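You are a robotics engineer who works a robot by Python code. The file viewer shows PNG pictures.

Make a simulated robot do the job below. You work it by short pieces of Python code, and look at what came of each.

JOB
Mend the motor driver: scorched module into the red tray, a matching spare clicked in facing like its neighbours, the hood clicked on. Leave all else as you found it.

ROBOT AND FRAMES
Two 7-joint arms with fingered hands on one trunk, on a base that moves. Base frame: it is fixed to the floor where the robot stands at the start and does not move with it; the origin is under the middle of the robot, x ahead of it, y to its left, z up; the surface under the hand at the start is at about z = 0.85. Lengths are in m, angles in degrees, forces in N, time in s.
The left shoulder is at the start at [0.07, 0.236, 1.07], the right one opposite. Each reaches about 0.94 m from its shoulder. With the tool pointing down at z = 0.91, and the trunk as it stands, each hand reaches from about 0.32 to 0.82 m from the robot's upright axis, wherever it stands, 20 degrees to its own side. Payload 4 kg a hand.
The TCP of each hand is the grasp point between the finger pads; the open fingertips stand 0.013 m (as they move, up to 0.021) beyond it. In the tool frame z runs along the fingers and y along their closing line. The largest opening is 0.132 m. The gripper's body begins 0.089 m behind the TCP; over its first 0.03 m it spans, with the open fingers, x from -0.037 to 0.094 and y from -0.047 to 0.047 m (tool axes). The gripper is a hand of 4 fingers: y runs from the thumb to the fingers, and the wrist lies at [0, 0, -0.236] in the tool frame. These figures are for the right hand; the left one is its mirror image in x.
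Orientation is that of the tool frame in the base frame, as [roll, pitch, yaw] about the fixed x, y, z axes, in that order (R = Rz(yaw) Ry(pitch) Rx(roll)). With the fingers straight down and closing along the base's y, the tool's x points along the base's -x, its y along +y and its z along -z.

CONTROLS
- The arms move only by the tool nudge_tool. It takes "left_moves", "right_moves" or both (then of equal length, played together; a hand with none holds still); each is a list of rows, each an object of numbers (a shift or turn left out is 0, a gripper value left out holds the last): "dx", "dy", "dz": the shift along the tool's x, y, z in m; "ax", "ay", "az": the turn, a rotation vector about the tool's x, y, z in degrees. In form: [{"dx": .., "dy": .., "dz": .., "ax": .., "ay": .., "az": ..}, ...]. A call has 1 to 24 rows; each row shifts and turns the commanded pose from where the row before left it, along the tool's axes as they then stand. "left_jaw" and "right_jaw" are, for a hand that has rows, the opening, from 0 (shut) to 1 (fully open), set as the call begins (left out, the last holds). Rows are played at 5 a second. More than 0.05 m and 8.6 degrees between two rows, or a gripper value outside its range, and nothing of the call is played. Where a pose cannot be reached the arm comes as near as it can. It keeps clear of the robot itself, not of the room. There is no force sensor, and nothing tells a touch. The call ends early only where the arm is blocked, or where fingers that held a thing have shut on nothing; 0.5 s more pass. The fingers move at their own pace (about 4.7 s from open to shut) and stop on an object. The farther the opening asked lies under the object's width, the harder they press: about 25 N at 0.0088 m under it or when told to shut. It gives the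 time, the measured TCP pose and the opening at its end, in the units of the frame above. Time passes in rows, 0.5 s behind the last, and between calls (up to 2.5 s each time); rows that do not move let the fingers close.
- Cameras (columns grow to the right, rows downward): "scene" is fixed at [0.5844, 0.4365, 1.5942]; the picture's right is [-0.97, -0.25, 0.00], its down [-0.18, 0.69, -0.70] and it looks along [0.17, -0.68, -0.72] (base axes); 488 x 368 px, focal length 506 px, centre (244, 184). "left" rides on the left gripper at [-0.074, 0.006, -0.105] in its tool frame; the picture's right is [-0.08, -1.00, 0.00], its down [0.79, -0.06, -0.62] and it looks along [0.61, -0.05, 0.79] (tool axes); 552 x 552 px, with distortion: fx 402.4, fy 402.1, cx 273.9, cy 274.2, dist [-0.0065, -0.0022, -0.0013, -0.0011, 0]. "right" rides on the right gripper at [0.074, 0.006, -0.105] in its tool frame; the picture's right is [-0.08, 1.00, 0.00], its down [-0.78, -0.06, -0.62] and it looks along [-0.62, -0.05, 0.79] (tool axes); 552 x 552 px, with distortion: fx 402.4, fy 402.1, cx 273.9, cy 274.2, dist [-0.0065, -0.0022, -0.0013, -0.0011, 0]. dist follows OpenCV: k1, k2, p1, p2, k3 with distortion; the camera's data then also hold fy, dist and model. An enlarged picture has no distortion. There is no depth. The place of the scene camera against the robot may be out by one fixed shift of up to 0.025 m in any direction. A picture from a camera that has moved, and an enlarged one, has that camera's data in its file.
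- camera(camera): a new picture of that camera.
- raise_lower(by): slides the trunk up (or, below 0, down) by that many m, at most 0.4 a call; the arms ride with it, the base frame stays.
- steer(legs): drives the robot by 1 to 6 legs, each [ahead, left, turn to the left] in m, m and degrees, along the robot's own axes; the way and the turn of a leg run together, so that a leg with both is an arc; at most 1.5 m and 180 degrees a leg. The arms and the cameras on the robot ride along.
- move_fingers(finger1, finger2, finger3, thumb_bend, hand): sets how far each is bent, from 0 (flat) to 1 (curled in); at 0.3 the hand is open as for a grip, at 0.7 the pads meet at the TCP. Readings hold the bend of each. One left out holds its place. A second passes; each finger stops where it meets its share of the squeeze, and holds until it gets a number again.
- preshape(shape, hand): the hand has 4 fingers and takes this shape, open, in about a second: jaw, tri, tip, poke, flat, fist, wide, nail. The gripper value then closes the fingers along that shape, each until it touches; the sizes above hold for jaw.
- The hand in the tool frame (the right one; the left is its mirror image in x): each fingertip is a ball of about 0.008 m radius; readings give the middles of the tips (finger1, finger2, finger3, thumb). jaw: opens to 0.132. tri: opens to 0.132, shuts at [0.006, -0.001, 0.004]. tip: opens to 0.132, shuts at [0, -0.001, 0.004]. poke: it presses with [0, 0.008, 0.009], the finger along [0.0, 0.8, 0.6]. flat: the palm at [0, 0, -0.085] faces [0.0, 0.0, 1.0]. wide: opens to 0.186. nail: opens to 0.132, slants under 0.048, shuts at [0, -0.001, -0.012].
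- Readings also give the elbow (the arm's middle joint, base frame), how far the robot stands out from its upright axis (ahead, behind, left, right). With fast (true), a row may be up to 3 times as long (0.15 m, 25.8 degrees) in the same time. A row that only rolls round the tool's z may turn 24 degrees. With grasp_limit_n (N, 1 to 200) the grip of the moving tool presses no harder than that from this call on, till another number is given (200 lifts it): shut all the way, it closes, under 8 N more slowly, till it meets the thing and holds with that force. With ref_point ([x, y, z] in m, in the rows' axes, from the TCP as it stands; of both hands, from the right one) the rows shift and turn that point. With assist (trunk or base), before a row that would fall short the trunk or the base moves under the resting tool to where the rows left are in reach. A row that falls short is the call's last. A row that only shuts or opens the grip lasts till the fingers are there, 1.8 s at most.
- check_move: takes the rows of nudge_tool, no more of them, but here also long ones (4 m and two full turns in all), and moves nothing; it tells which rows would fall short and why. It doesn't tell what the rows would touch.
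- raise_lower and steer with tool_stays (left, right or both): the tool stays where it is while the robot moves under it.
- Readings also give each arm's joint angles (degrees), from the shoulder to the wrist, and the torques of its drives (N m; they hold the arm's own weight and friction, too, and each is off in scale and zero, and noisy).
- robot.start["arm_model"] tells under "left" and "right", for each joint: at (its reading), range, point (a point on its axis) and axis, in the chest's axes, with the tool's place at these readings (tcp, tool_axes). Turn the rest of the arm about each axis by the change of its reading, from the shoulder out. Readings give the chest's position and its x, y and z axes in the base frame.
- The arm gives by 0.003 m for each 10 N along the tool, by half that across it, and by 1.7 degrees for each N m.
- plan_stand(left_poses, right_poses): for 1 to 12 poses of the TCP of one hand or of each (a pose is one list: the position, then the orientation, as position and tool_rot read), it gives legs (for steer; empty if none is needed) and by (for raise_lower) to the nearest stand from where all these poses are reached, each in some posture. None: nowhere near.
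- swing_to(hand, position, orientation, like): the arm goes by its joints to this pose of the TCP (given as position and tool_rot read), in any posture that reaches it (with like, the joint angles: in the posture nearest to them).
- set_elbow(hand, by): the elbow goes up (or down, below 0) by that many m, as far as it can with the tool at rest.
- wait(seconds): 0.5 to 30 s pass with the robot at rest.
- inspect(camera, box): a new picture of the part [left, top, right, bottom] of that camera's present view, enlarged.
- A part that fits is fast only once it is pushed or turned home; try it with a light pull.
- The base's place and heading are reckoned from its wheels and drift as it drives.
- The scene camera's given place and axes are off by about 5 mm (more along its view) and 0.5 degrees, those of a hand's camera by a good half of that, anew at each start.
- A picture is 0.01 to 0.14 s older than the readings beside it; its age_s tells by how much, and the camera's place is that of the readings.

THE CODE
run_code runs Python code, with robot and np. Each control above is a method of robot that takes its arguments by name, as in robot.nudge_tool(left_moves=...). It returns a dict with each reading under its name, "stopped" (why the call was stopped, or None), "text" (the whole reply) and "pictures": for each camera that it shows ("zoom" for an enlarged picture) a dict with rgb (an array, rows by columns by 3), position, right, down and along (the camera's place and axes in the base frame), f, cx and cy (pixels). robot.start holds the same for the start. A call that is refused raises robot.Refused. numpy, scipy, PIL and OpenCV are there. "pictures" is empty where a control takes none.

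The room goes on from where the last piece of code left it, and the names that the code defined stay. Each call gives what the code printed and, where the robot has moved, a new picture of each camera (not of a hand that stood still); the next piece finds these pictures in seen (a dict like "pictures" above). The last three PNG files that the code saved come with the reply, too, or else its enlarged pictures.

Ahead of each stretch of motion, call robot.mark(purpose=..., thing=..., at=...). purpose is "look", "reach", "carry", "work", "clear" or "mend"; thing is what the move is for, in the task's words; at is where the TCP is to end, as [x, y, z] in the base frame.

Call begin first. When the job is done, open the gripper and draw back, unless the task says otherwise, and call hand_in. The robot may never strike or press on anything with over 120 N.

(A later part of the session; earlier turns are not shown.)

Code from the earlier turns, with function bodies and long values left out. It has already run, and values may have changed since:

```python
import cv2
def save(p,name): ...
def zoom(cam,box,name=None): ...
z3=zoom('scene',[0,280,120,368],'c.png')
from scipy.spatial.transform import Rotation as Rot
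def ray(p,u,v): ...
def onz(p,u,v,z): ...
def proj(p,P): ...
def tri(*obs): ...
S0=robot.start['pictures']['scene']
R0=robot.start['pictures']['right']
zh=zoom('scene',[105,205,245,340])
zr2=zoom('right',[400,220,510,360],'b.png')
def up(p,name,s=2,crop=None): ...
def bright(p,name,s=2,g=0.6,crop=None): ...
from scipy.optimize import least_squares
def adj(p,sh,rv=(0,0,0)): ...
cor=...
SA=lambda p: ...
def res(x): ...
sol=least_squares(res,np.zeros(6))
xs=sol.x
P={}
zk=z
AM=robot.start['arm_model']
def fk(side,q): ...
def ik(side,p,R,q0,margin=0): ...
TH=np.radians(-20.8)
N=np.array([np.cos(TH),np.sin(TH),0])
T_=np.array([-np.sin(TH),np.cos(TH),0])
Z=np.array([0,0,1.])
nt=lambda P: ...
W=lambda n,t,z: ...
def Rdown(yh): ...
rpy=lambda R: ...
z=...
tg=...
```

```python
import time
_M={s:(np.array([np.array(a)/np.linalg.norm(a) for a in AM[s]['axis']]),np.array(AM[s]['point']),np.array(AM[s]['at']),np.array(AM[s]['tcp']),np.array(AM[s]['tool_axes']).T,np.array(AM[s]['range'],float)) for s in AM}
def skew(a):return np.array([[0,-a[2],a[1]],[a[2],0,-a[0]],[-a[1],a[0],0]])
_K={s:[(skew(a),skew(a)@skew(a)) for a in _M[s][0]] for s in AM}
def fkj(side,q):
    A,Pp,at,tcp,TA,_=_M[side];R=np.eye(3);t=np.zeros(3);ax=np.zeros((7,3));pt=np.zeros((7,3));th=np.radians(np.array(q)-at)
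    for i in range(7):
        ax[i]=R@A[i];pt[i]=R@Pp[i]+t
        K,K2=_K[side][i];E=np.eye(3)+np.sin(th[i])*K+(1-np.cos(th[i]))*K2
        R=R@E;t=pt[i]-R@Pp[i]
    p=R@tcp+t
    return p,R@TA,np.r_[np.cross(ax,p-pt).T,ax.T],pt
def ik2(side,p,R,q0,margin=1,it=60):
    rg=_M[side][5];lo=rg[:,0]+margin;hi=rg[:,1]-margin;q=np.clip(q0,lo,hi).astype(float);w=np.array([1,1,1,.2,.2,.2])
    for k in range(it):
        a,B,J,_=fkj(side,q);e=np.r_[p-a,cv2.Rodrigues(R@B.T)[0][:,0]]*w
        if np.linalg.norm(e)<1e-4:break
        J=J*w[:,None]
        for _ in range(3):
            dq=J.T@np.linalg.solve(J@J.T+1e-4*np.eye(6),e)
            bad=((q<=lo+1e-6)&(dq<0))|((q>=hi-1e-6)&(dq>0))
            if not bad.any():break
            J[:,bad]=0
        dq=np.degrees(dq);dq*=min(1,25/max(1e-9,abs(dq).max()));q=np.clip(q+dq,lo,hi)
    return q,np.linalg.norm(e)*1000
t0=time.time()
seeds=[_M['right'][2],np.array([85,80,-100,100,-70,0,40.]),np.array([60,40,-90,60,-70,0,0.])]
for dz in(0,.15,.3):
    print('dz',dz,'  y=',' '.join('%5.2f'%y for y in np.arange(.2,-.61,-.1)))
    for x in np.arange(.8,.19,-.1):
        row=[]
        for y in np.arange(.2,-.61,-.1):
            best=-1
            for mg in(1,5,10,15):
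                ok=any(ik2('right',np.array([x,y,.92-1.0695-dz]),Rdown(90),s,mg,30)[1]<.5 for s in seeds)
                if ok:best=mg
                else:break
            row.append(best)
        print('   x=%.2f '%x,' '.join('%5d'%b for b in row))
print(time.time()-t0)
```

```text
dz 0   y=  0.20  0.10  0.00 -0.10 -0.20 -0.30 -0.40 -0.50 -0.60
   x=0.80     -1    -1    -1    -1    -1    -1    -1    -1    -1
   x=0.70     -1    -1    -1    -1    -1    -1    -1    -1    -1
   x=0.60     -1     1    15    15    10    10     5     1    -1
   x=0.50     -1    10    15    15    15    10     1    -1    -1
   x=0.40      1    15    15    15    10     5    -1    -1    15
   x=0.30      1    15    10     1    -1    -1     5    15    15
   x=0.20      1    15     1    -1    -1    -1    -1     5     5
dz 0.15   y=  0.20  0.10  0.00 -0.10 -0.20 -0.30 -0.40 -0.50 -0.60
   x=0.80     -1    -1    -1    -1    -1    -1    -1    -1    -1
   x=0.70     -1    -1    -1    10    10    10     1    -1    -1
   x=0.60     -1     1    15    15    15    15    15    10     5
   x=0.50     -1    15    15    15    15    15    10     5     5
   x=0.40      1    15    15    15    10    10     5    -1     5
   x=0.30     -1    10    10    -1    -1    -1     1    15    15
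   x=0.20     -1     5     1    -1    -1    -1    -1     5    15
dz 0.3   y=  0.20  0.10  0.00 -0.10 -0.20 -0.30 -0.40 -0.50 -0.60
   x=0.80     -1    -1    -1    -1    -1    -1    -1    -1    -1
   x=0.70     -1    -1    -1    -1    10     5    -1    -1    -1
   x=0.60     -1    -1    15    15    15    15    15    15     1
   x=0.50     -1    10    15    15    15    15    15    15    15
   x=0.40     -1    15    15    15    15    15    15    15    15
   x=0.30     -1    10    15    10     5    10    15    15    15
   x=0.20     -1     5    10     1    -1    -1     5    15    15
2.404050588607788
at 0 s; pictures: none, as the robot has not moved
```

```python
def margin(side,p,R,seeds):
    best=(-1,None)
    for mg in(1,3,5,8,10,15,20):
        r=[ik2(side,p,R,s,mg,50) for s in seeds];r=[q for q,e in r if e<.5]
        if r:best=(mg,r[0].round(0))
        else:break
    return best
tgR={'hood':(W(.766,.274,.885),159.2),'m1':(W(.766,.325,.885),159.2),'hoodup':(W(.766,.274,.98),159.2),'down':(W(.575,.274,.88),159.2),'downup':(W(.575,.274,.96),159.2),'spare':(W(.594,.038,.884),-20.8),'spare2':(W(.594,.085,.884),-20.8),'spareup':(W(.594,.085,.96),-20.8)}
tgL={'m4':(W(.766,.223,.885),159.2),'m1':(W(.766,.325,.885),159.2),'up':(W(.766,.274,1.0),159.2),'tray':(W(.89,.59,.88),159.2),'trayup':(W(.89,.59,1.0),159.2),'start':(W(.595,.41,1.065),69.2)}
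for (n0,t0,dz) in[(.2,.3,.25),(.2,.28,.25),(.19,.28,.22)]:
    b=W(n0,t0,1.0695+dz);Rb=Rot.from_euler('z',TH).as_matrix();print('stand',n0,t0,dz,b)
    for side,tg in(('right',tgR),('left',tgL)):
      for k,(p,yh) in tg.items():
        print('  ',side,k,margin(side,Rb.T@(p-b),Rb.T@Rdown(yh),[_M[side][2]]))
z=zoom('scene',[270,290,374,368]);bright(z,'a.png');zl=z
print(nt(onz(SA(S0),327,343,0)),nt(onz(SA(S0),452,161,0)))
```

```text
stand 0.2 0.3 0.25 [0.2935 0.2094 1.3195]
   right hood (20, array([  96.,    2., -127.,   74.,  -56.,   16.,  -15.]))
   right m1 (15, array([  98.,   -7., -132.,   69.,  -51.,   22.,  -10.]))
   right hoodup (20, array([ 109.,    4., -127.,   82.,  -57.,   24.,  -11.]))
   right down (20, array([ 100.,    6., -127.,  114.,  -53.,   -4.,   13.]))
   right downup (20, array([ 114.,    7., -125.,  121.,  -52.,    6.,   19.]))
   right spare (15, array([ 100.,   50., -130.,  122.,  -59.,  -10.,  157.]))
   right spare2 (10, array([  86.,   47., -110.,  121.,  -71.,  -14.,  162.]))
   right spareup (3, array([ 106.,   46., -120.,  129.,  -69.,   -2.,  169.]))
   left m4 (10, array([  90.,  -13., -122.,   55.,  -63.,   18.,  -18.]))
   left m1 (20, array([  95.,    3., -124.,   74.,  -58.,   14.,  -17.]))
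   left up (20, array([ 107.,   -2., -121.,   74.,  -64.,   25.,  -12.]))
   left tray (20, array([  86.,   13., -127.,   32.,  -64.,   29.,  -63.]))
   left trayup (15, array([ 102.,   18., -132.,   47.,  -68.,   34.,  -58.]))
   left start (15, array([ 119.,   29., -112.,  128.,  -69.,   16.,  -83.]))
stand 0.2 0.28 0.25 [0.2864 0.1907 1.3195]
   right hood (20, array([  96.,   -1., -127.,   72.,  -56.,   17.,  -14.]))
   right m1 (10, array([  99.,  -12., -137.,   67.,  -46.,   26.,   -5.]))
   right hoodup (20, array([ 109.,    1., -127.,   80.,  -57.,   25.,  -10.]))
   right down (20, array([ 101.,    2., -127.,  112.,  -52.,   -2.,   15.]))
   right downup (20, array([ 113.,    4., -124.,  119.,  -51.,    7.,   20.]))
   right spare (10, array([  99.,   47., -128.,  122.,  -60.,  -11.,  160.]))
   right spare2 (8, array([  80.,   45., -103.,  120.,  -76.,  -16.,  164.]))
   right spareup (1, array([  96.,   45., -107.,  128.,  -77.,   -4.,  171.]))
   left m4 (15, array([  87.,   -8., -114.,   57.,  -69.,   11.,  -23.]))
   left m1 (20, array([  95.,    6., -124.,   76.,  -58.,   13.,  -18.]))
   left up (20, array([ 107.,    1., -121.,   77.,  -64.,   23.,  -13.]))
   left tray (15, array([  87.,   15., -132.,   33.,  -61.,   33.,  -62.]))
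   left trayup (15, array([ 101.,   19., -132.,   46.,  -69.,   34.,  -61.]))
   left start (10, array([ 123.,   31., -117.,  130.,  -65.,   16.,  -85.]))
stand 0.19 0.28 0.22 [0.277  0.1943 1.2895]
   right hood (20, array([  99.,   -1., -127.,   72.,  -57.,   20.,  -15.]))
   right m1 (10, array([ 103.,  -12., -137.,   67.,  -47.,   29.,   -5.]))
   right hoodup (20, array([ 112.,    0., -127.,   78.,  -58.,   29.,  -11.]))
   right down (20, array([ 106.,    3., -127.,  113.,  -51.,    2.,   16.]))
   right downup (20, array([ 117.,    5., -122.,  119.,  -52.,   11.,   19.]))
   right spare (10, array([ 103.,   48., -126.,  123.,  -63.,   -7.,  161.]))
   right spare2 (5, array([  93.,   43., -113.,  122.,  -71.,   -9.,  167.]))
   right spareup (1, array([ 100.,   45., -106.,  127.,  -79.,    0.,  171.]))
   left m4 (10, array([  95.,  -10., -122.,   59.,  -63.,   20.,  -17.]))
   left m1 (20, array([  98.,    6., -124.,   76.,  -60.,   16.,  -19.]))
   left up (20, array([ 111.,    0., -122.,   76.,  -64.,   28.,  -14.]))
   left tray (15, array([  87.,   12., -132.,   26.,  -66.,   36.,  -67.]))
   left trayup (10, array([ 104.,   15., -137.,   41.,  -70.,   41.,  -63.]))
   left start (15, array([ 126.,   32., -116.,  128.,  -67.,   21.,  -87.]))
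[ 0.6081 -0.2041 -0.    ] [ 0.5705 -1.3241  0.    ]
at 0 s; pictures: a.png
```

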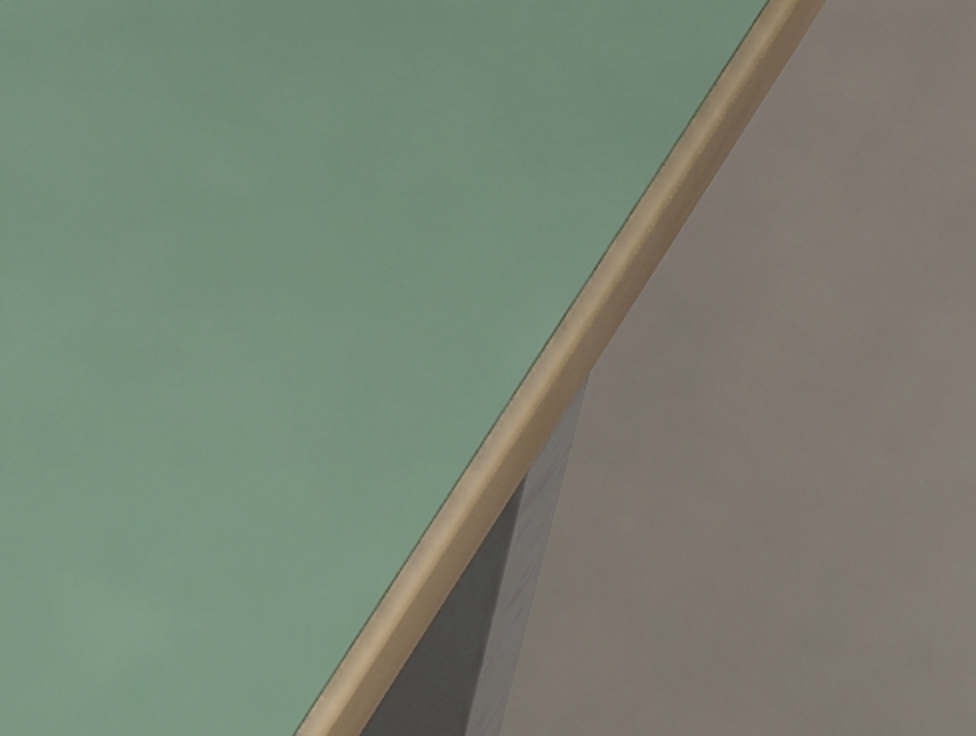

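```python
def show(r,sides=('left','right')):
    print('t',r['clock'],'stopped',r['stopped'],'base',r['robot x, y, heading'],'chest',r['chest position'])
    for s in sides:
        print(s,'ntz',nt(np.array(r[s+'_position'])),'rot',r[s+'_tool_rot'],'open',r[s+'_opening'],'q',r[s+'_joint angles'],'\n   tq',r[s+'_joint torques'],'bend',r[s+'_bend'],'tips',r[s+'_fingertips'])
fl=lambda v:[float(round(x,4)) for x in v]
tb=W(.185,.31,0);th=-23.
leg=Rot.from_euler('z',-th/2,degrees=True).apply(tb)*1.007
endR=tb+Rot.from_euler('z',th,degrees=True).apply(robot.start['right_position'])
robot.mark(purpose='reach',thing='hood of the motor driver',at=fl(endR))
r=robot.raise_lower(by=0.25,tool_stays='both');show(r)
if not r['stopped']:
    r=robot.steer(legs=[[float(leg[0]),float(leg[1]),th]]);show(r)
print(r['text'])
last=r
```

```text
t 4.2 stopped None base [0.0014, 0.0, -0.1] chest [0.0044, -0.0011, 1.3185]
left ntz [0.3315 0.2438 1.0641] rot [180.0, -0.1, -180.0] open 0.1318 q [122.6, 28.5, -114.3, 129.9, -65.9, 16.8, -81.1] 
   tq [17.96, -1.56, 5.26, -1.64, -0.08, 0.25, -0.13] bend [0.3, 0.3, 0.3, 0.3] tips [[-0.0232, 0.074, 0.0053], [-0.0002, 0.0738, 0.0053], [0.0225, 0.0741, 0.005], [0.0002, -0.0761, 0.0047]]
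right ntz [ 0.6656 -0.02    1.0432] rot [-179.9, -0.2, -180.0] open 0.1317 q [118.4, 27.9, -133.8, 83.7, -63.1, 27.8, 52.7] 
   tq [23.6, -2.53, 8.75, -3.5, -0.39, 0.04, 0.0] bend [0.3, 0.3, 0.3, 0.3] tips [[0.0228, 0.074, 0.0049], [-0.0004, 0.0741, 0.0048], [-0.0229, 0.0745, 0.0055], [-0.0001, -0.0753, 0.0036]]
t 7.1 stopped None base [0.2742, 0.2143, -23.0] chest [0.2827, 0.2134, 1.3177]
left ntz [0.5832 0.3953 1.0646] rot [-180.0, -0.2, 157.1] open 0.1318 q [122.6, 28.6, -114.3, 130.0, -66.0, 16.8, -81.1] 
   tq [17.75, -1.52, 5.32, -1.7, 0.04, 0.09, -0.13] bend [0.3, 0.3, 0.3, 0.3] tips [[-0.0232, 0.074, 0.0053], [-0.0002, 0.0738, 0.0053], [0.0225, 0.0741, 0.005], [0.0002, -0.0761, 0.0047]]
right ntz [0.788  0.0214 1.0456] rot [-180.0, -0.3, 157.0] open 0.1317 q [118.5, 28.0, -133.8, 83.7, -63.1, 27.8, 52.7] 
   tq [23.11, -2.47, 8.48, -3.81, -0.19, -0.13, 0.06] bend [0.3, 0.3, 0.3, 0.3] tips [[0.0228, 0.074, 0.0049], [-0.0004, 0.0741, 0.0048], [-0.0229, 0.0745, 0.0055], [-0.0001, -0.0753, 0.0036]]
clock: 7.1
left_position: [0.6856, 0.1624, 1.0646]
left_tool_rot: [-180.0, -0.2, 157.1]
left_opening: 0.1318
left_shape: jaw
left_bend: [0.3, 0.3, 0.3, 0.3]
left_fingertips: [[-0.0232, 0.074, 0.0053], [-0.0002, 0.0738, 0.0053], [0.0225, 0.0741, 0.005], [0.0002, -0.0761, 0.0047]]
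left_joint angles: [122.6, 28.6, -114.3, 130.0, -66.0, 16.8, -81.1]
left_joint torques: [17.75, -1.52, 5.32, -1.7, 0.04, 0.09, -0.13]
left_elbow: [0.7415, 0.426, 1.4804]
right_position: [0.7442, -0.2598, 1.0456]
right_tool_rot: [-180.0, -0.3, 157.0]
right_opening: 0.1317
right_shape: jaw
right_bend: [0.3, 0.3, 0.3, 0.3]
right_fingertips: [[0.0228, 0.074, 0.0049], [-0.0004, 0.0741, 0.0048], [-0.0229, 0.0745, 0.0055], [-0.0001, -0.0753, 0.0036]]
right_joint angles: [118.5, 28.0, -133.8, 83.7, -63.1, 27.8, 52.7]
right_joint torques: [23.11, -2.47, 8.48, -3.81, -0.19, -0.13, 0.06]
right_elbow: [0.4629, -0.2712, 1.4484]
trunk travel left (down, up): [-0.797, 0.143]
robot x, y, heading: [0.2742, 0.2143, -23.0]
stands out: [0.669, 0.288, 0.451, 0.463]
chest position: [0.2827, 0.2134, 1.3177]
chest axes: [[0.9206, -0.3904, -0.0042], [0.3904, 0.9207, 0.0001], [0.0038, -0.0017, 1.0]]
at 7 s; pictures: scene, right, left
```

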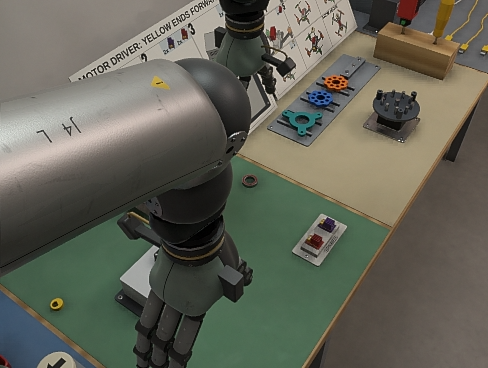

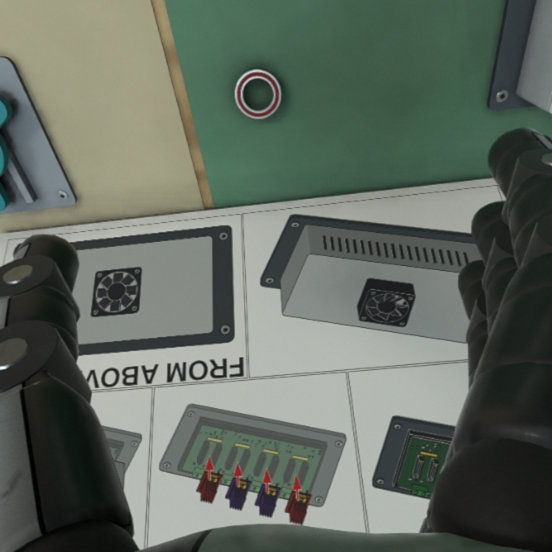

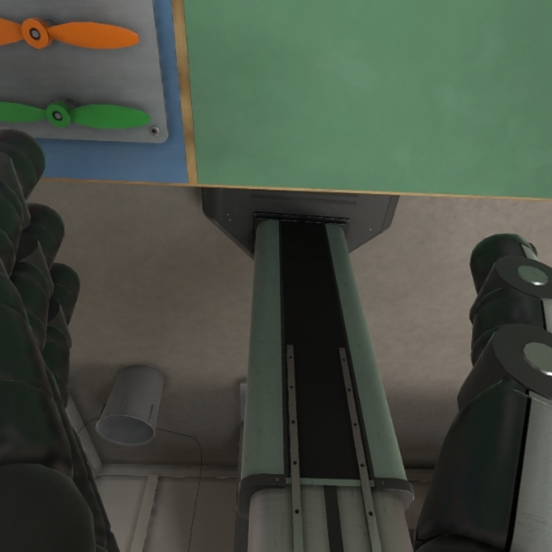

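```python
R1=seen['right'];L1=seen['left']
print('bearing now',nt(onz(R1,258,94,0.857)),'before',nt(P['bearing']))
print('s4 now',nt(onz(R1,502,96,0.856)),'before',nt(onz(zr2,187,335,0.856)))
zR1=zoom('right',[452,40,552,140])
zI=zoom('right',[150,370,352,552]);bright(zI,'a.png')
from scipy.spatial.transform import Slerp
def pose(r,s):return np.array(r[s+'_position']),Rot.from_euler('xyz',r[s+'_tool_rot'],degrees=True).as_matrix()
def torows(ps,Rs):
    rows=[]
    for i in range(1,len(ps)):
        d=Rs[i-1].T@(ps[i]-ps[i-1]);a=np.degrees(Rot.from_matrix(Rs[i-1].T@Rs[i]).as_rotvec())
        rows.append(dict(zip(('dx','dy','dz','ax','ay','az'),map(float,np.r_[d,a]))))
    return rows
def ease(n,k=3):
    v=np.array([min(1,(i+1)/(k+.001),(n-i)/(k+.001)) for i in range(n)]);return np.r_[0,np.cumsum(v)/v.sum()].clip(0,1)
def curve(pts,n,rad=.03,k=3):
    # polyline with rounded corners, sampled by arc length
    pts=[np.array(p,float) for p in pts];D=[pts[0]]
    for i in range(1,len(pts)-1):
        a,b,c=pts[i-1:i+2];la,lc=np.linalg.norm(a-b),np.linalg.norm(c-b)
        A=b+(a-b)*min(rad/la,.5);C=b+(c-b)*min(rad/lc,.5)
        D+=[(1-u)**2*A+2*u*(1-u)*b+u*u*C for u in np.linspace(0,1,12)]
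    D=np.array(D+[pts[-1]]);s=np.r_[0,np.cumsum(np.linalg.norm(np.diff(D,axis=0),axis=1)+1e-9)];u=ease(n,k)
    return np.stack([np.interp(u*s[-1],s,D[:,j]) for j in range(3)],1),u
def plan(p0,R0_,pts,R1_,n,rad=.03,rspan=(0,1),k=3):
    ps,u=curve([p0]+list(pts),n,rad,k)
    rv=Rot.from_matrix(R1_@R0_.T).as_rotvec();w=((u-rspan[0])/(rspan[1]-rspan[0])).clip(0,1)
    return torows(ps,[Rot.from_rotvec(rv*x).as_matrix()@R0_ for x in w])
def mx(rows):return round(max(np.linalg.norm([r['dx'],r['dy'],r['dz']]) for r in rows),4),round(max(np.linalg.norm([r['ax'],r['ay'],r['az']]) for r in rows),2)
pR=W(.766,.274,.99);pL=W(.68,.55,1.07)
rr=plan(*pose(last,'right'),[pR],Rdown(159.2),14);rl=plan(*pose(last,'left'),[pL],Rdown(159.2),14)
print(mx(rr),mx(rl));c=robot.check_move(right_moves=rr,left_moves=rl);print(c['text'])
```

```text
bearing now [0.7826 0.0109 0.857 ] before [0.7842 0.0165 0.8569]
s4 now [0.8033 0.1779 0.856 ] before [0.807  0.1841 0.856 ]
(np.float64(0.0216), np.float64(7.68)) (np.float64(0.0152), np.float64(7.68))
every row is in reach
left fingertips at the last pose, as now bent (base frame): [[0.769, 0.321, 1.066], [0.76, 0.3, 1.066], [0.752, 0.278, 1.066], [0.901, 0.246, 1.067]]
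right fingertips at the last pose, as now bent (base frame): [[0.735, -0.009, 0.984], [0.743, 0.012, 0.984], [0.751, 0.034, 0.984], [0.882, -0.041, 0.986]]
at 7 s; pictures: scene, a.png
```

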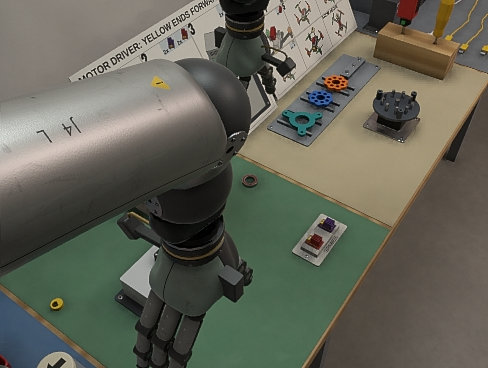

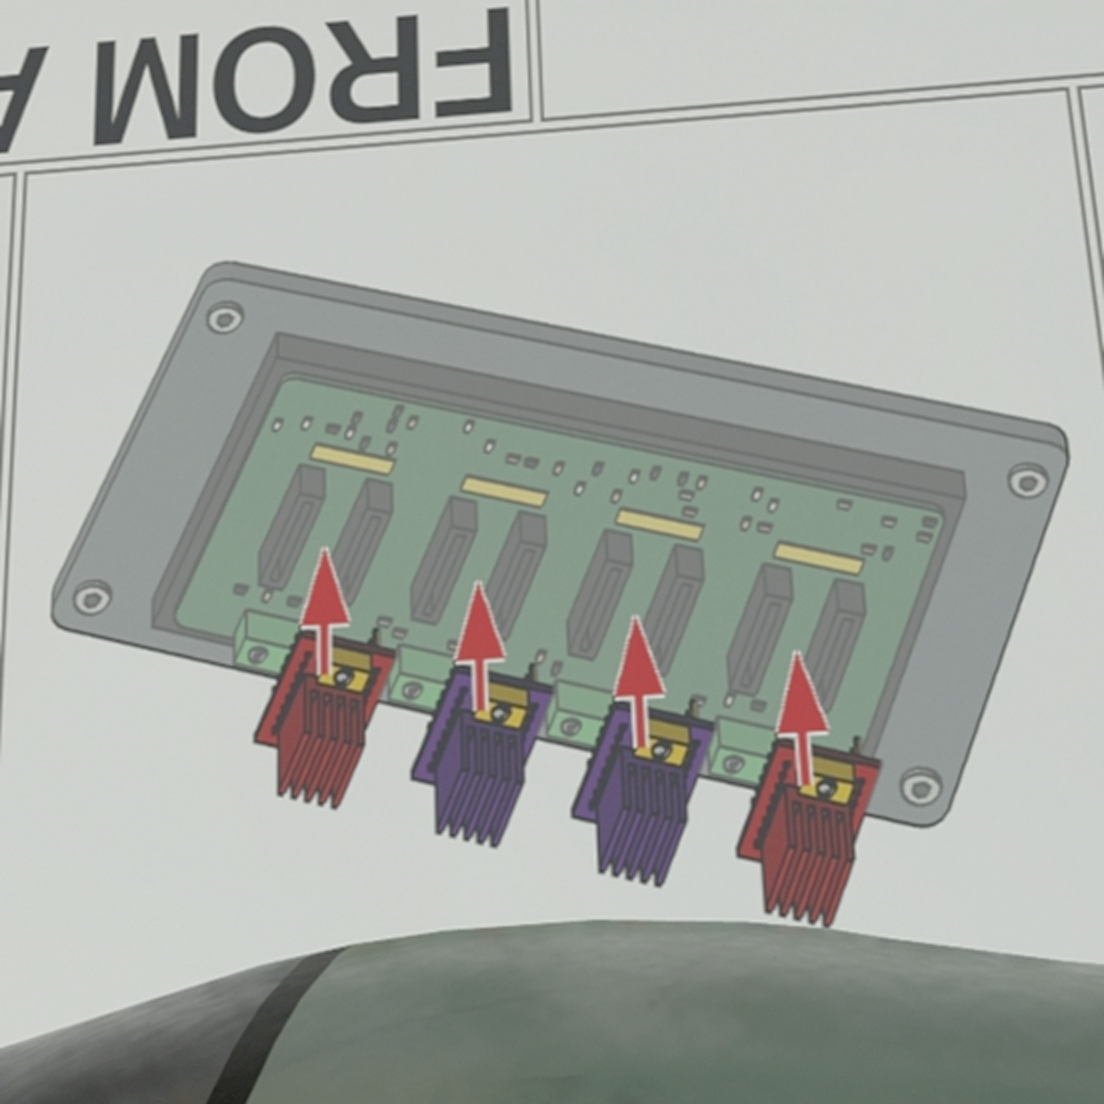

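```python
pR=W(.763,.268,.975)
rr=plan(*pose(last,'right'),[pR],Rdown(159.2),14)
robot.mark(purpose='reach',thing='hood',at=fl(pR))
last=robot.nudge_tool(right_moves=rr,left_moves=rl,right_jaw=0.82);show(last)
```

```text
t 11.2 stopped None base [0.2741, 0.2143, -23.0] chest [0.2825, 0.2149, 1.3165]
left ntz [0.678  0.5511 1.0716] rot [-180.0, -0.1, -110.8] open 0.1318 q [123.0, 48.1, -121.2, 114.6, -75.8, 16.8, -25.1] 
   tq [17.82, -6.13, 6.25, -1.84, 0.01, 0.26, -0.23] bend [0.3, 0.3, 0.3, 0.3] tips [[-0.0232, 0.074, 0.0053], [-0.0002, 0.0738, 0.0053], [0.0225, 0.0741, 0.005], [0.0002, -0.0761, 0.0047]]
right ntz [0.7607 0.2693 0.9745] rot [-179.8, -0.1, -110.8] open 0.1079 q [108.9, 0.9, -127.8, 79.3, -56.0, 24.7, -12.5] 
   tq [23.79, 1.62, 7.85, -4.06, -0.27, 0.06, -0.2] bend [0.37, 0.37, 0.37, 0.38] tips [[0.0229, 0.062, 0.0045], [-0.0002, 0.0619, 0.0047], [-0.0237, 0.0619, 0.0054], [0.0, -0.0641, 0.0041]]
at 11 s; pictures: scene, right, left
```

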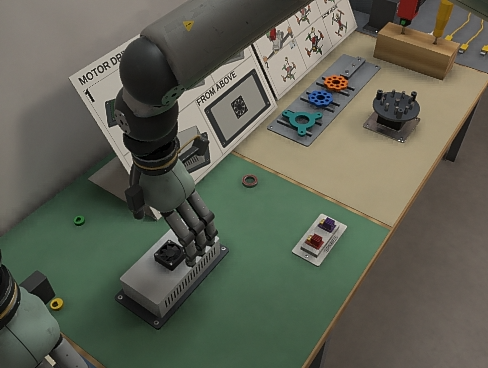

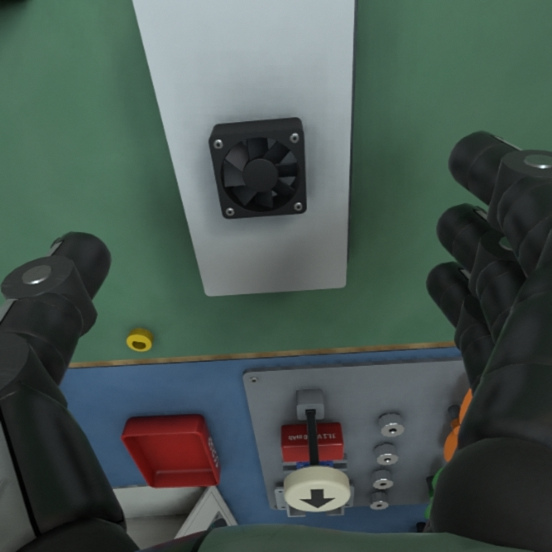

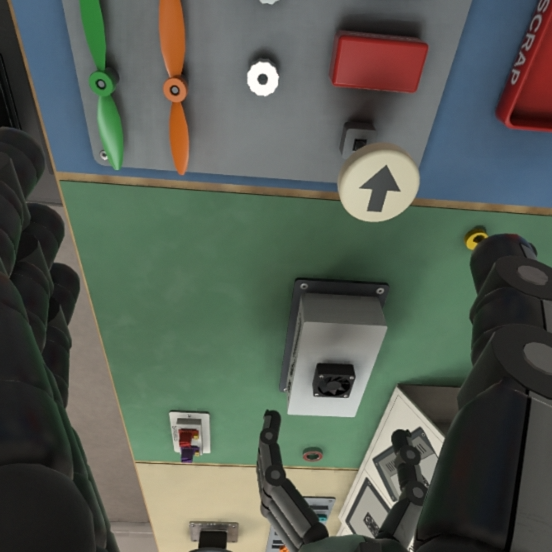

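```python
R2=seen['right'];L2=seen['left'];S2=seen['scene'];st2=last
zL2a=zoom('left',[260,270,410,420]);bright(zL2a,'a.png')
zR2a=zoom('right',[180,110,370,300]);bright(zR2a,'b.png')
zR2b=zoom('right',[100,310,370,530]);bright(zR2b,'c.png')
```

```text
at 11 s; pictures: a.png, b.png, c.png
```

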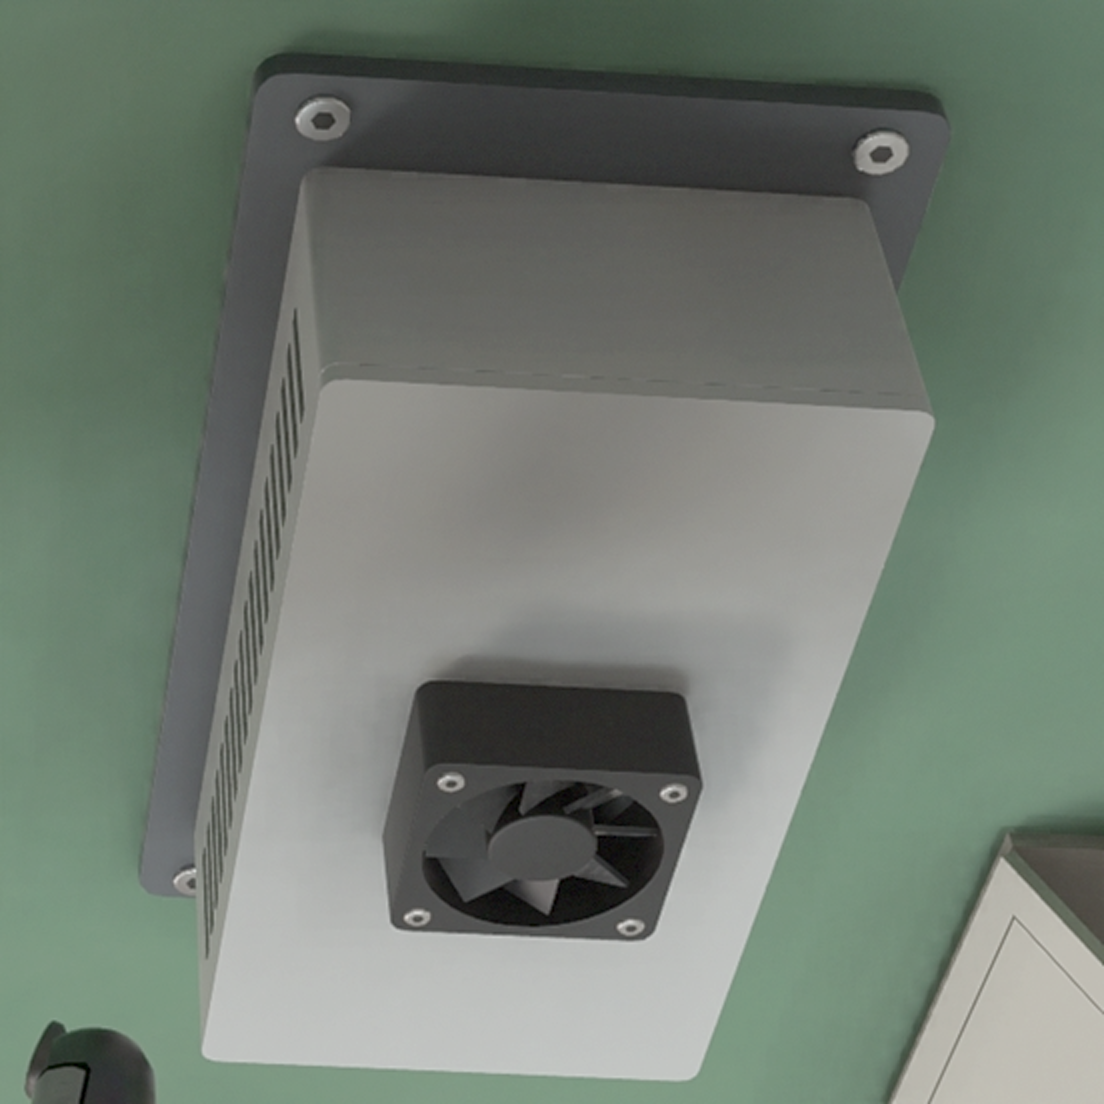

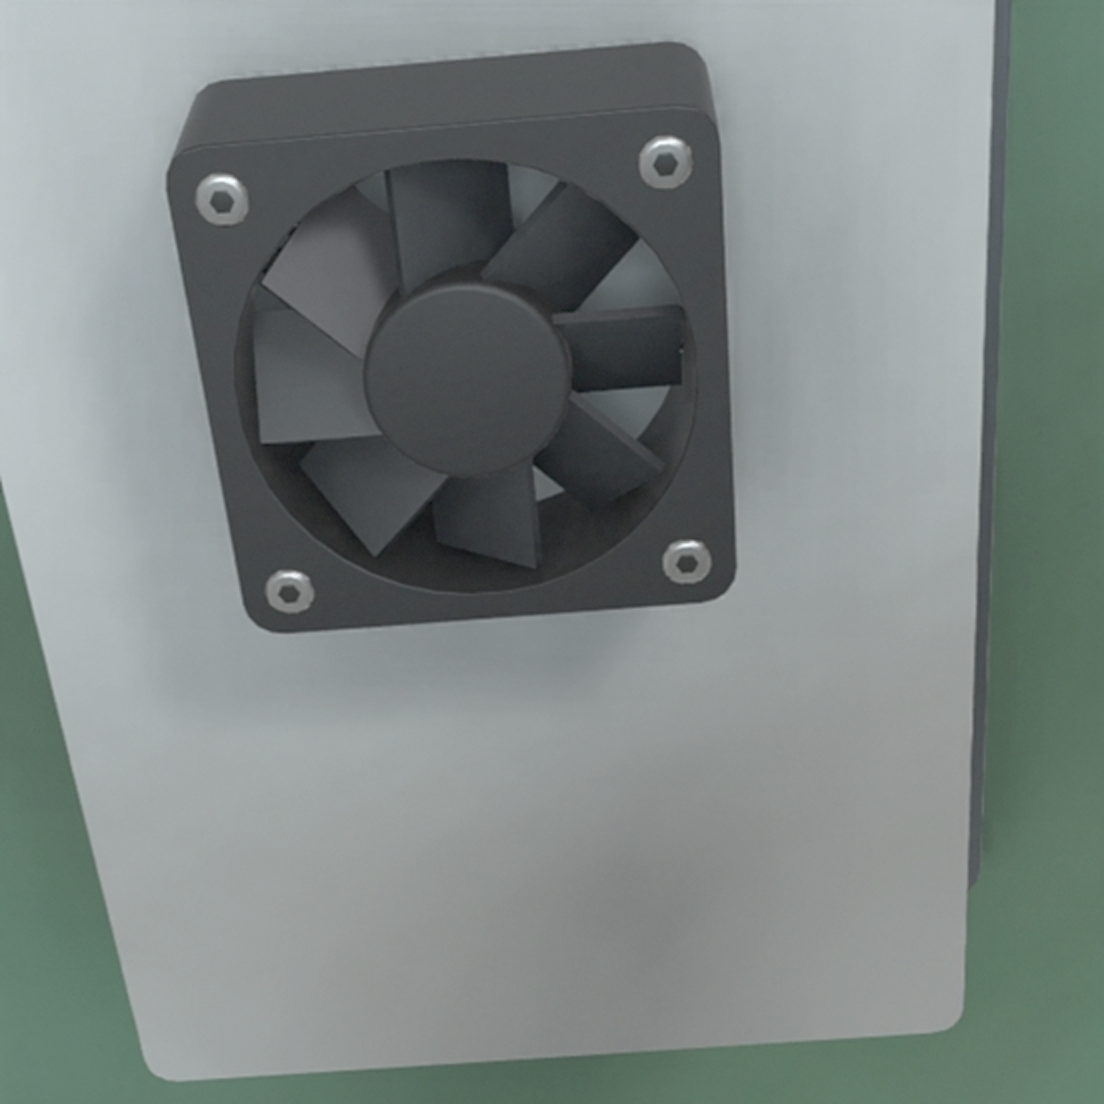

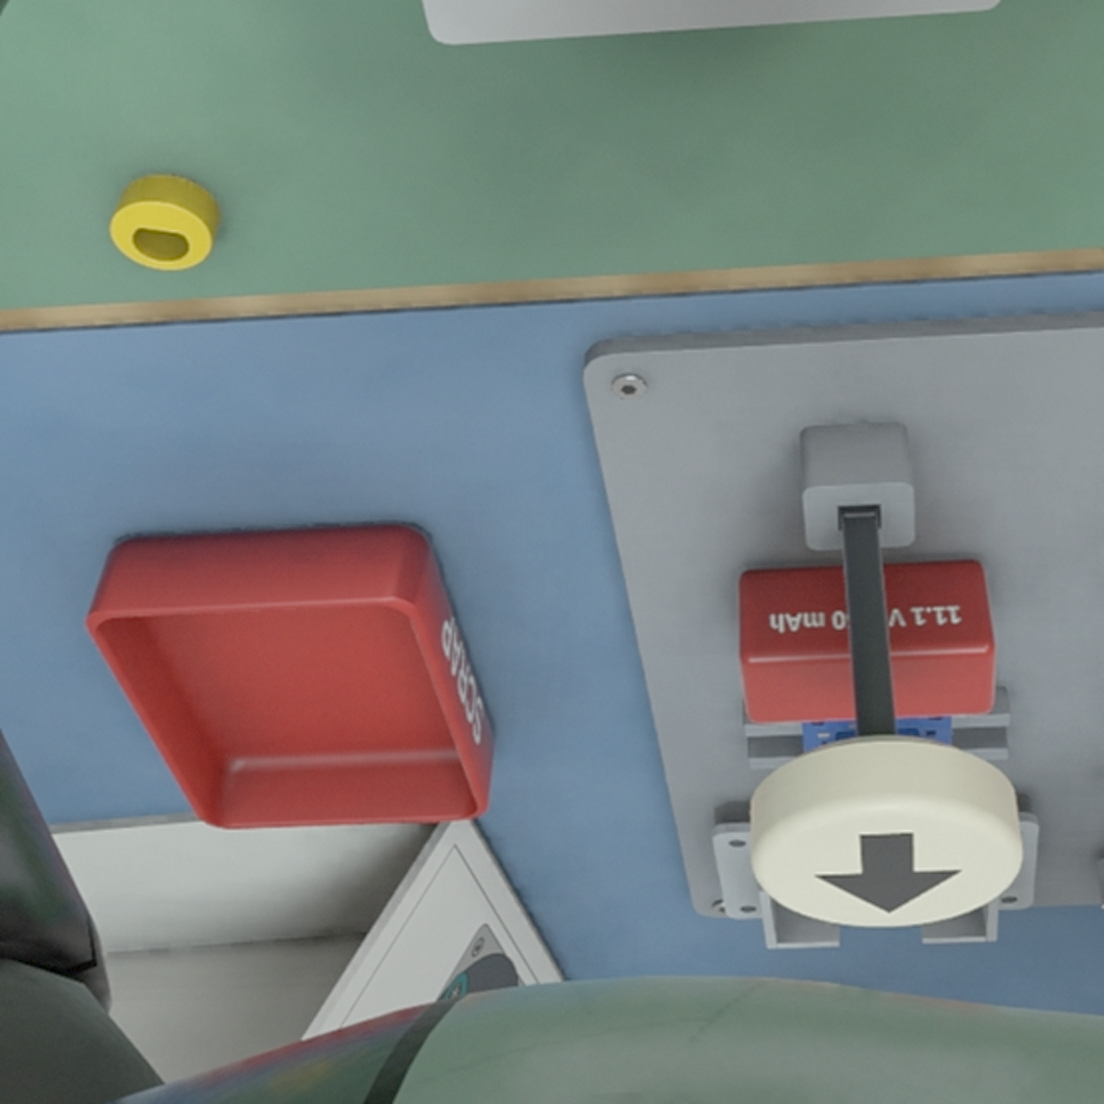

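```python
zL2b=zoom('left',[144,390,236,482]);bright(zL2b,'a.png')
zL2c=zoom('left',[245,362,435,552]);bright(zL2c,'b.png',g=.5)
bright(zh,'c.png')
```

```text
at 11 s; pictures: a.png, b.png, c.png
```

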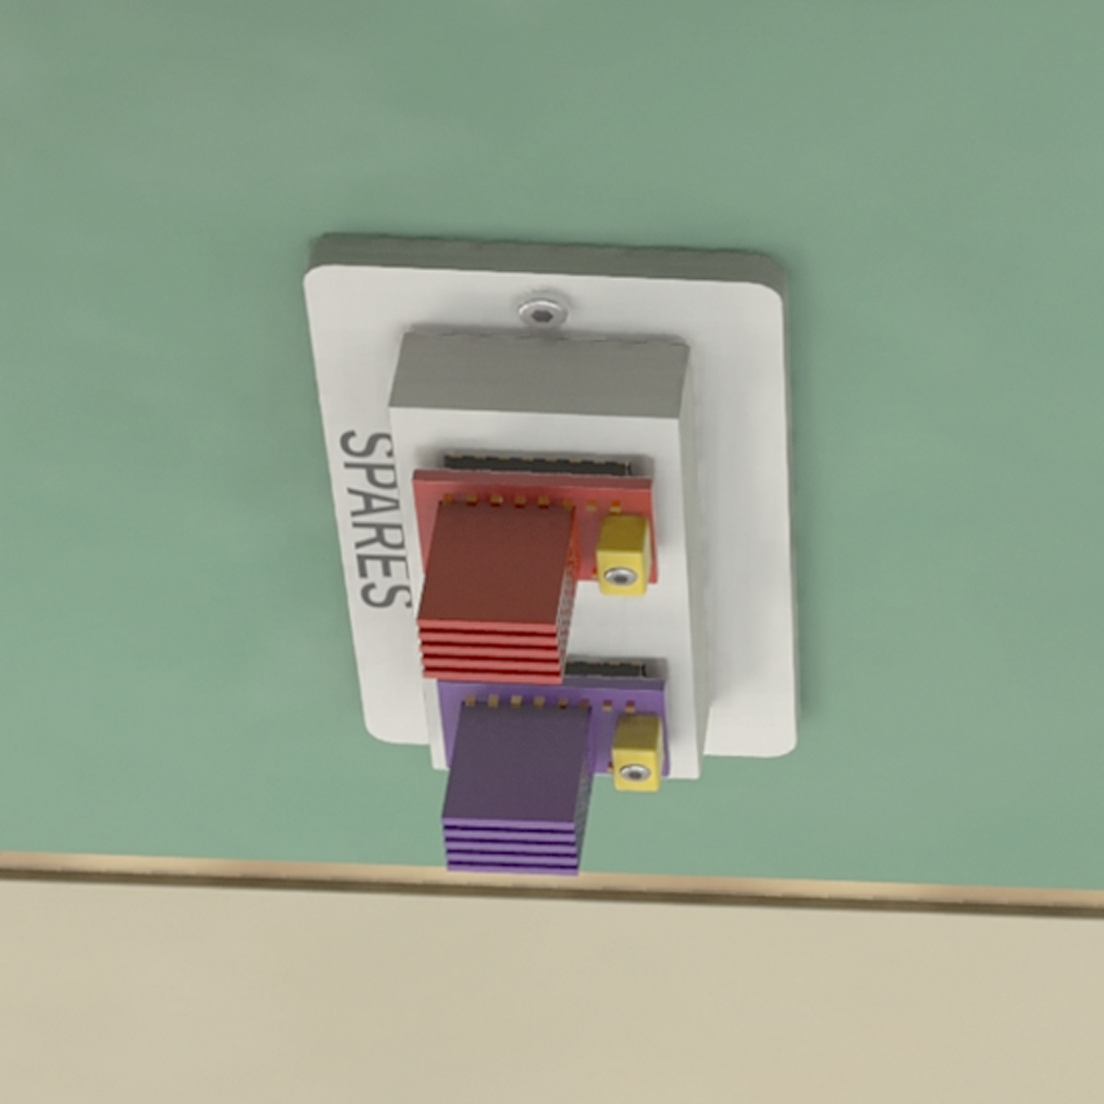

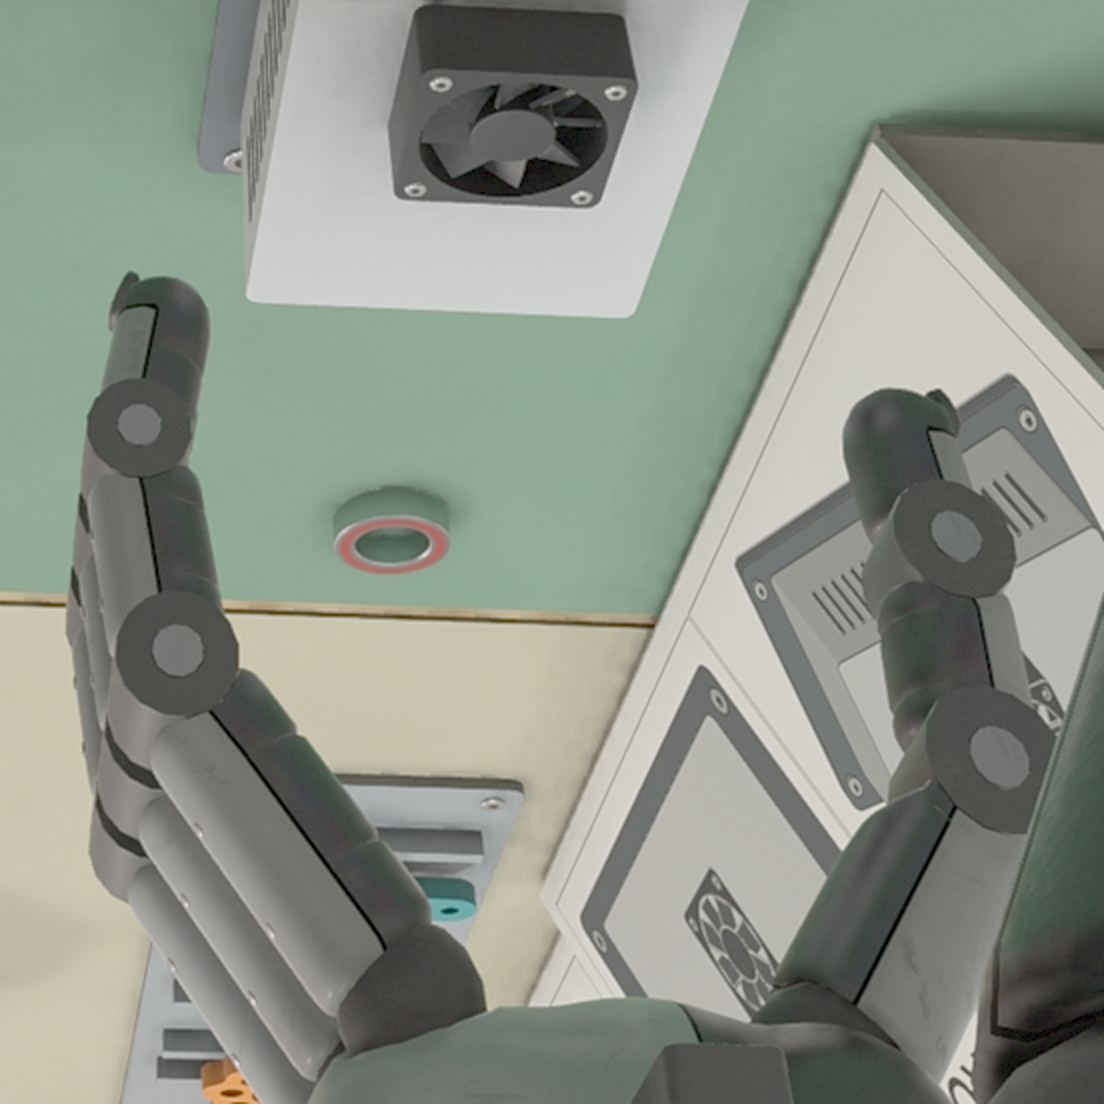

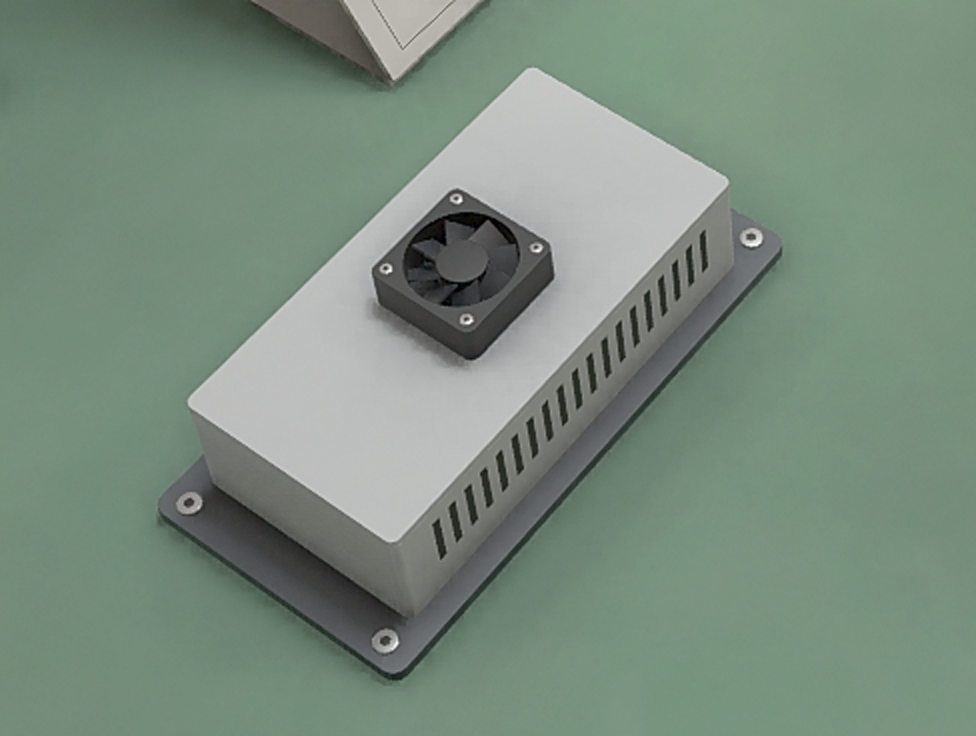

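```python
OBS=[]  # (name, cam, stop, picture, u, v, sigma_px)
def add(cam,stop,p,pts,s=2,sig=.7):
    for n,(u,v) in pts.items():OBS.append((n,cam,stop,p,u/s,v/s,sig))
def Rc(p):
    M=np.c_[p['right'],p['down'],p['along']];U,_,V=np.linalg.svd(M);return U@V
def nrm(p,u,v):
    if p.get('dist') is not None:
        K=np.array([[p['f'],0,p['cx']],[0,p.get('fy',p['f']),p['cy']],[0,0,1]])
        return cv2.undistortPoints(np.array([[[u,v]]],float),K,np.array(p['dist']))[0,0]
    return np.array([(u-p['cx'])/p['f'],(v-p['cy'])/p['f']])
for n,(a,b) in cor.items():
    if n=='hoodd':continue
    add('scene',0,a[0],{n:a[1:]},1);add('right',0,b[0],{n:b[1:]},1)
add('scene',0,zh,dict(s1=(189,503),s2=(385,641),s3=(751,237),f1=(386,269),f2=(466,319),f3=(537,247),f4=(456,199)))
add('right',0,zr2,dict(s4=(187,335)),1)
add('right',1,R1,dict(s4=(502,96),bearing=(258,94)),1)
add('left',2,zL2a,dict(s1=(881,153),s2=(323,120),f1=(673,793),f2=(451,783),f3=(417,917),f4=(630,928)))
add('right',2,zR2a,dict(f1=(289,594),f2=(687,564),f3=(666,164),f4=(221,201)))
add('left',2,zL2b,dict(spscrew=(542,315),redpot=(620,577),purpot=(635,773),hs1=(562,682),hs2=(424,678),hs3=(417,620),hs4=(559,624),pcb3=(414,477),pcb4=(651,484)))
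add('left',2,zL2c,dict(bearing=(392,544)))
add('right',2,zR2b,dict(yellow=(162,234)),sig=1.5);add('scene',0,z3,dict(yellow=(230,106)),1,sig=1.5)
EXTRA=[]
def BA(verbose=True):
    global CAL,LM
    names=sorted({o[0] for o in OBS});stops=sorted({(o[1],o[2]) for o in OBS if o[1]!='scene'})
    names=[n for n in names if len({(o[1],o[2] if o[1]!='scene' else 0) for o in OBS if o[0]==n})>1]
    obs=[o for o in OBS if o[0] in names]
    X0=np.array([tri(*[(o[3],o[4],o[5]) for o in obs if o[0]==n])[0] for n in names])
    pre=[(names.index(o[0]),o[1],o[2],Rc(o[3]),np.array(o[3]['position']),nrm(o[3],o[4],o[5]),o[3]['f']/np.hypot(o[6],o[3]['f']*.0002)) for o in obs]
    def unpack(x):
        c=dict(scene=x[0:6],right=x[6:12],left=x[12:18],odo=x[18:21],larm=x[21:24])
        for i,s in enumerate(stops):c[s]=x[24+6*i:30+6*i]
        return c,x[24+6*len(stops):].reshape(-1,3)
    def f(x):
        c,X=unpack(x);r=[];cache={}
        for i,cam,st,R,pos,uv,w in pre:
            if (cam,st) not in cache:cache[cam,st]=corr(c,cam,st,R,pos)
            R2_,p2=cache[cam,st];q=R2_.T@(X[i]-p2);r+=list((q[:2]/q[2]-uv)*w)
        r+=list(c['scene']/[.015,.015,.015,.009,.009,.009])+list(c['right']/[.002,.002,.003,.005,.005,.005])+list(c['left']/[.002,.002,.003,.005,.005,.005])+list(c['odo']/[.01,.01,.015])+list(c['larm']/.001)
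        for s in stops:r+=list(c[s]/[.0005,.0005,.0005,.0015,.0015,.0015])
        for e in EXTRA:r+=list(e(c,dict(zip(names,X))))
        return np.array(r)
    s=least_squares(f,np.r_[np.zeros(24+6*len(stops)),X0.ravel()],x_scale=.001,loss='soft_l1',f_scale=2)
    CAL,X=unpack(s.x);LM=dict(zip(names,X))
    if verbose:
        print('cost',s.cost,{k:v for k,v in CAL.items() if isinstance(k,str)})
        print('big',[(o[0],o[1],o[2],s.fun[2*i:2*i+2].round(1)) for i,o in enumerate(obs) if abs(s.fun[2*i:2*i+2]).max()>2])
def ex(v):return cv2.Rodrigues(np.array(v,float))[0]
def corr(c,cam,st,R,pos):
    m=c[cam];pos=pos+R@m[:3];R=R@ex(m[3:])
    if cam=='left':pos=pos+c['larm']
    if (cam,st) in c:
        m=c[cam,st];pos=pos+m[:3];R=ex(m[3:])@R
    if st==0 and cam!='scene':
        E=ex([0,0,c['odo'][2]]);pos=E@pos+[c['odo'][0],c['odo'][1],0];R=E@R
    return R,pos
def C(p,cam,st=None):
    R,pos=corr(CAL,cam,st,Rc(p),np.array(p['position']));q=dict(p);q.update(position=pos,right=R[:,0],down=R[:,1],along=R[:,2]);return q
BA()
for n,X in LM.items():print(n,nt(X))
bright(R2,'a.png',g=.5);bright(L2,'b.png',g=.5)
```

```text
cost 11.978472431930905 {'scene': array([ 0.0157, -0.0021,  0.0031, -0.0089, -0.0009,  0.0023]), 'right': array([ 0.0002,  0.0002, -0.0002, -0.001 , -0.0003,  0.0048]), 'left': array([-0.0004,  0.0001,  0.0006, -0.0009,  0.0026, -0.0001]), 'odo': array([-0.004 , -0.0025, -0.002 ]), 'larm': array([-0.0001, -0.    , -0.    ])}
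big []
bearing [0.7833 0.0117 0.8561]
f1 [0.7816 0.2855 0.9138]
f2 [0.7495 0.2855 0.9138]
f3 [0.7495 0.2533 0.9135]
f4 [0.7816 0.2533 0.9137]
green [0.9872 0.2823 0.8572]
hs1 [0.5997 0.0748 0.8819]
hs2 [0.5836 0.0745 0.8818]
hs3 [0.5837 0.0877 0.8819]
hs4 [0.5998 0.0878 0.8818]
pcb1 [0.6088 0.0708 0.8667]
pcb2 [0.5808 0.0708 0.8666]
pcb3 [0.5808 0.0916 0.8667]
pcb4 [0.6088 0.0918 0.8666]
purpot [0.6054 0.0349 0.872 ]
redpot [0.6056 0.0813 0.8722]
s1 [0.8059 0.3585 0.8568]
s2 [0.7257 0.359  0.8572]
s4 [0.8034 0.1769 0.86  ]
spscrew [0.5949 0.1073 0.8544]
yellow [0.8814 0.4278 0.8591]
at 11 s; pictures: a.png, b.png
```

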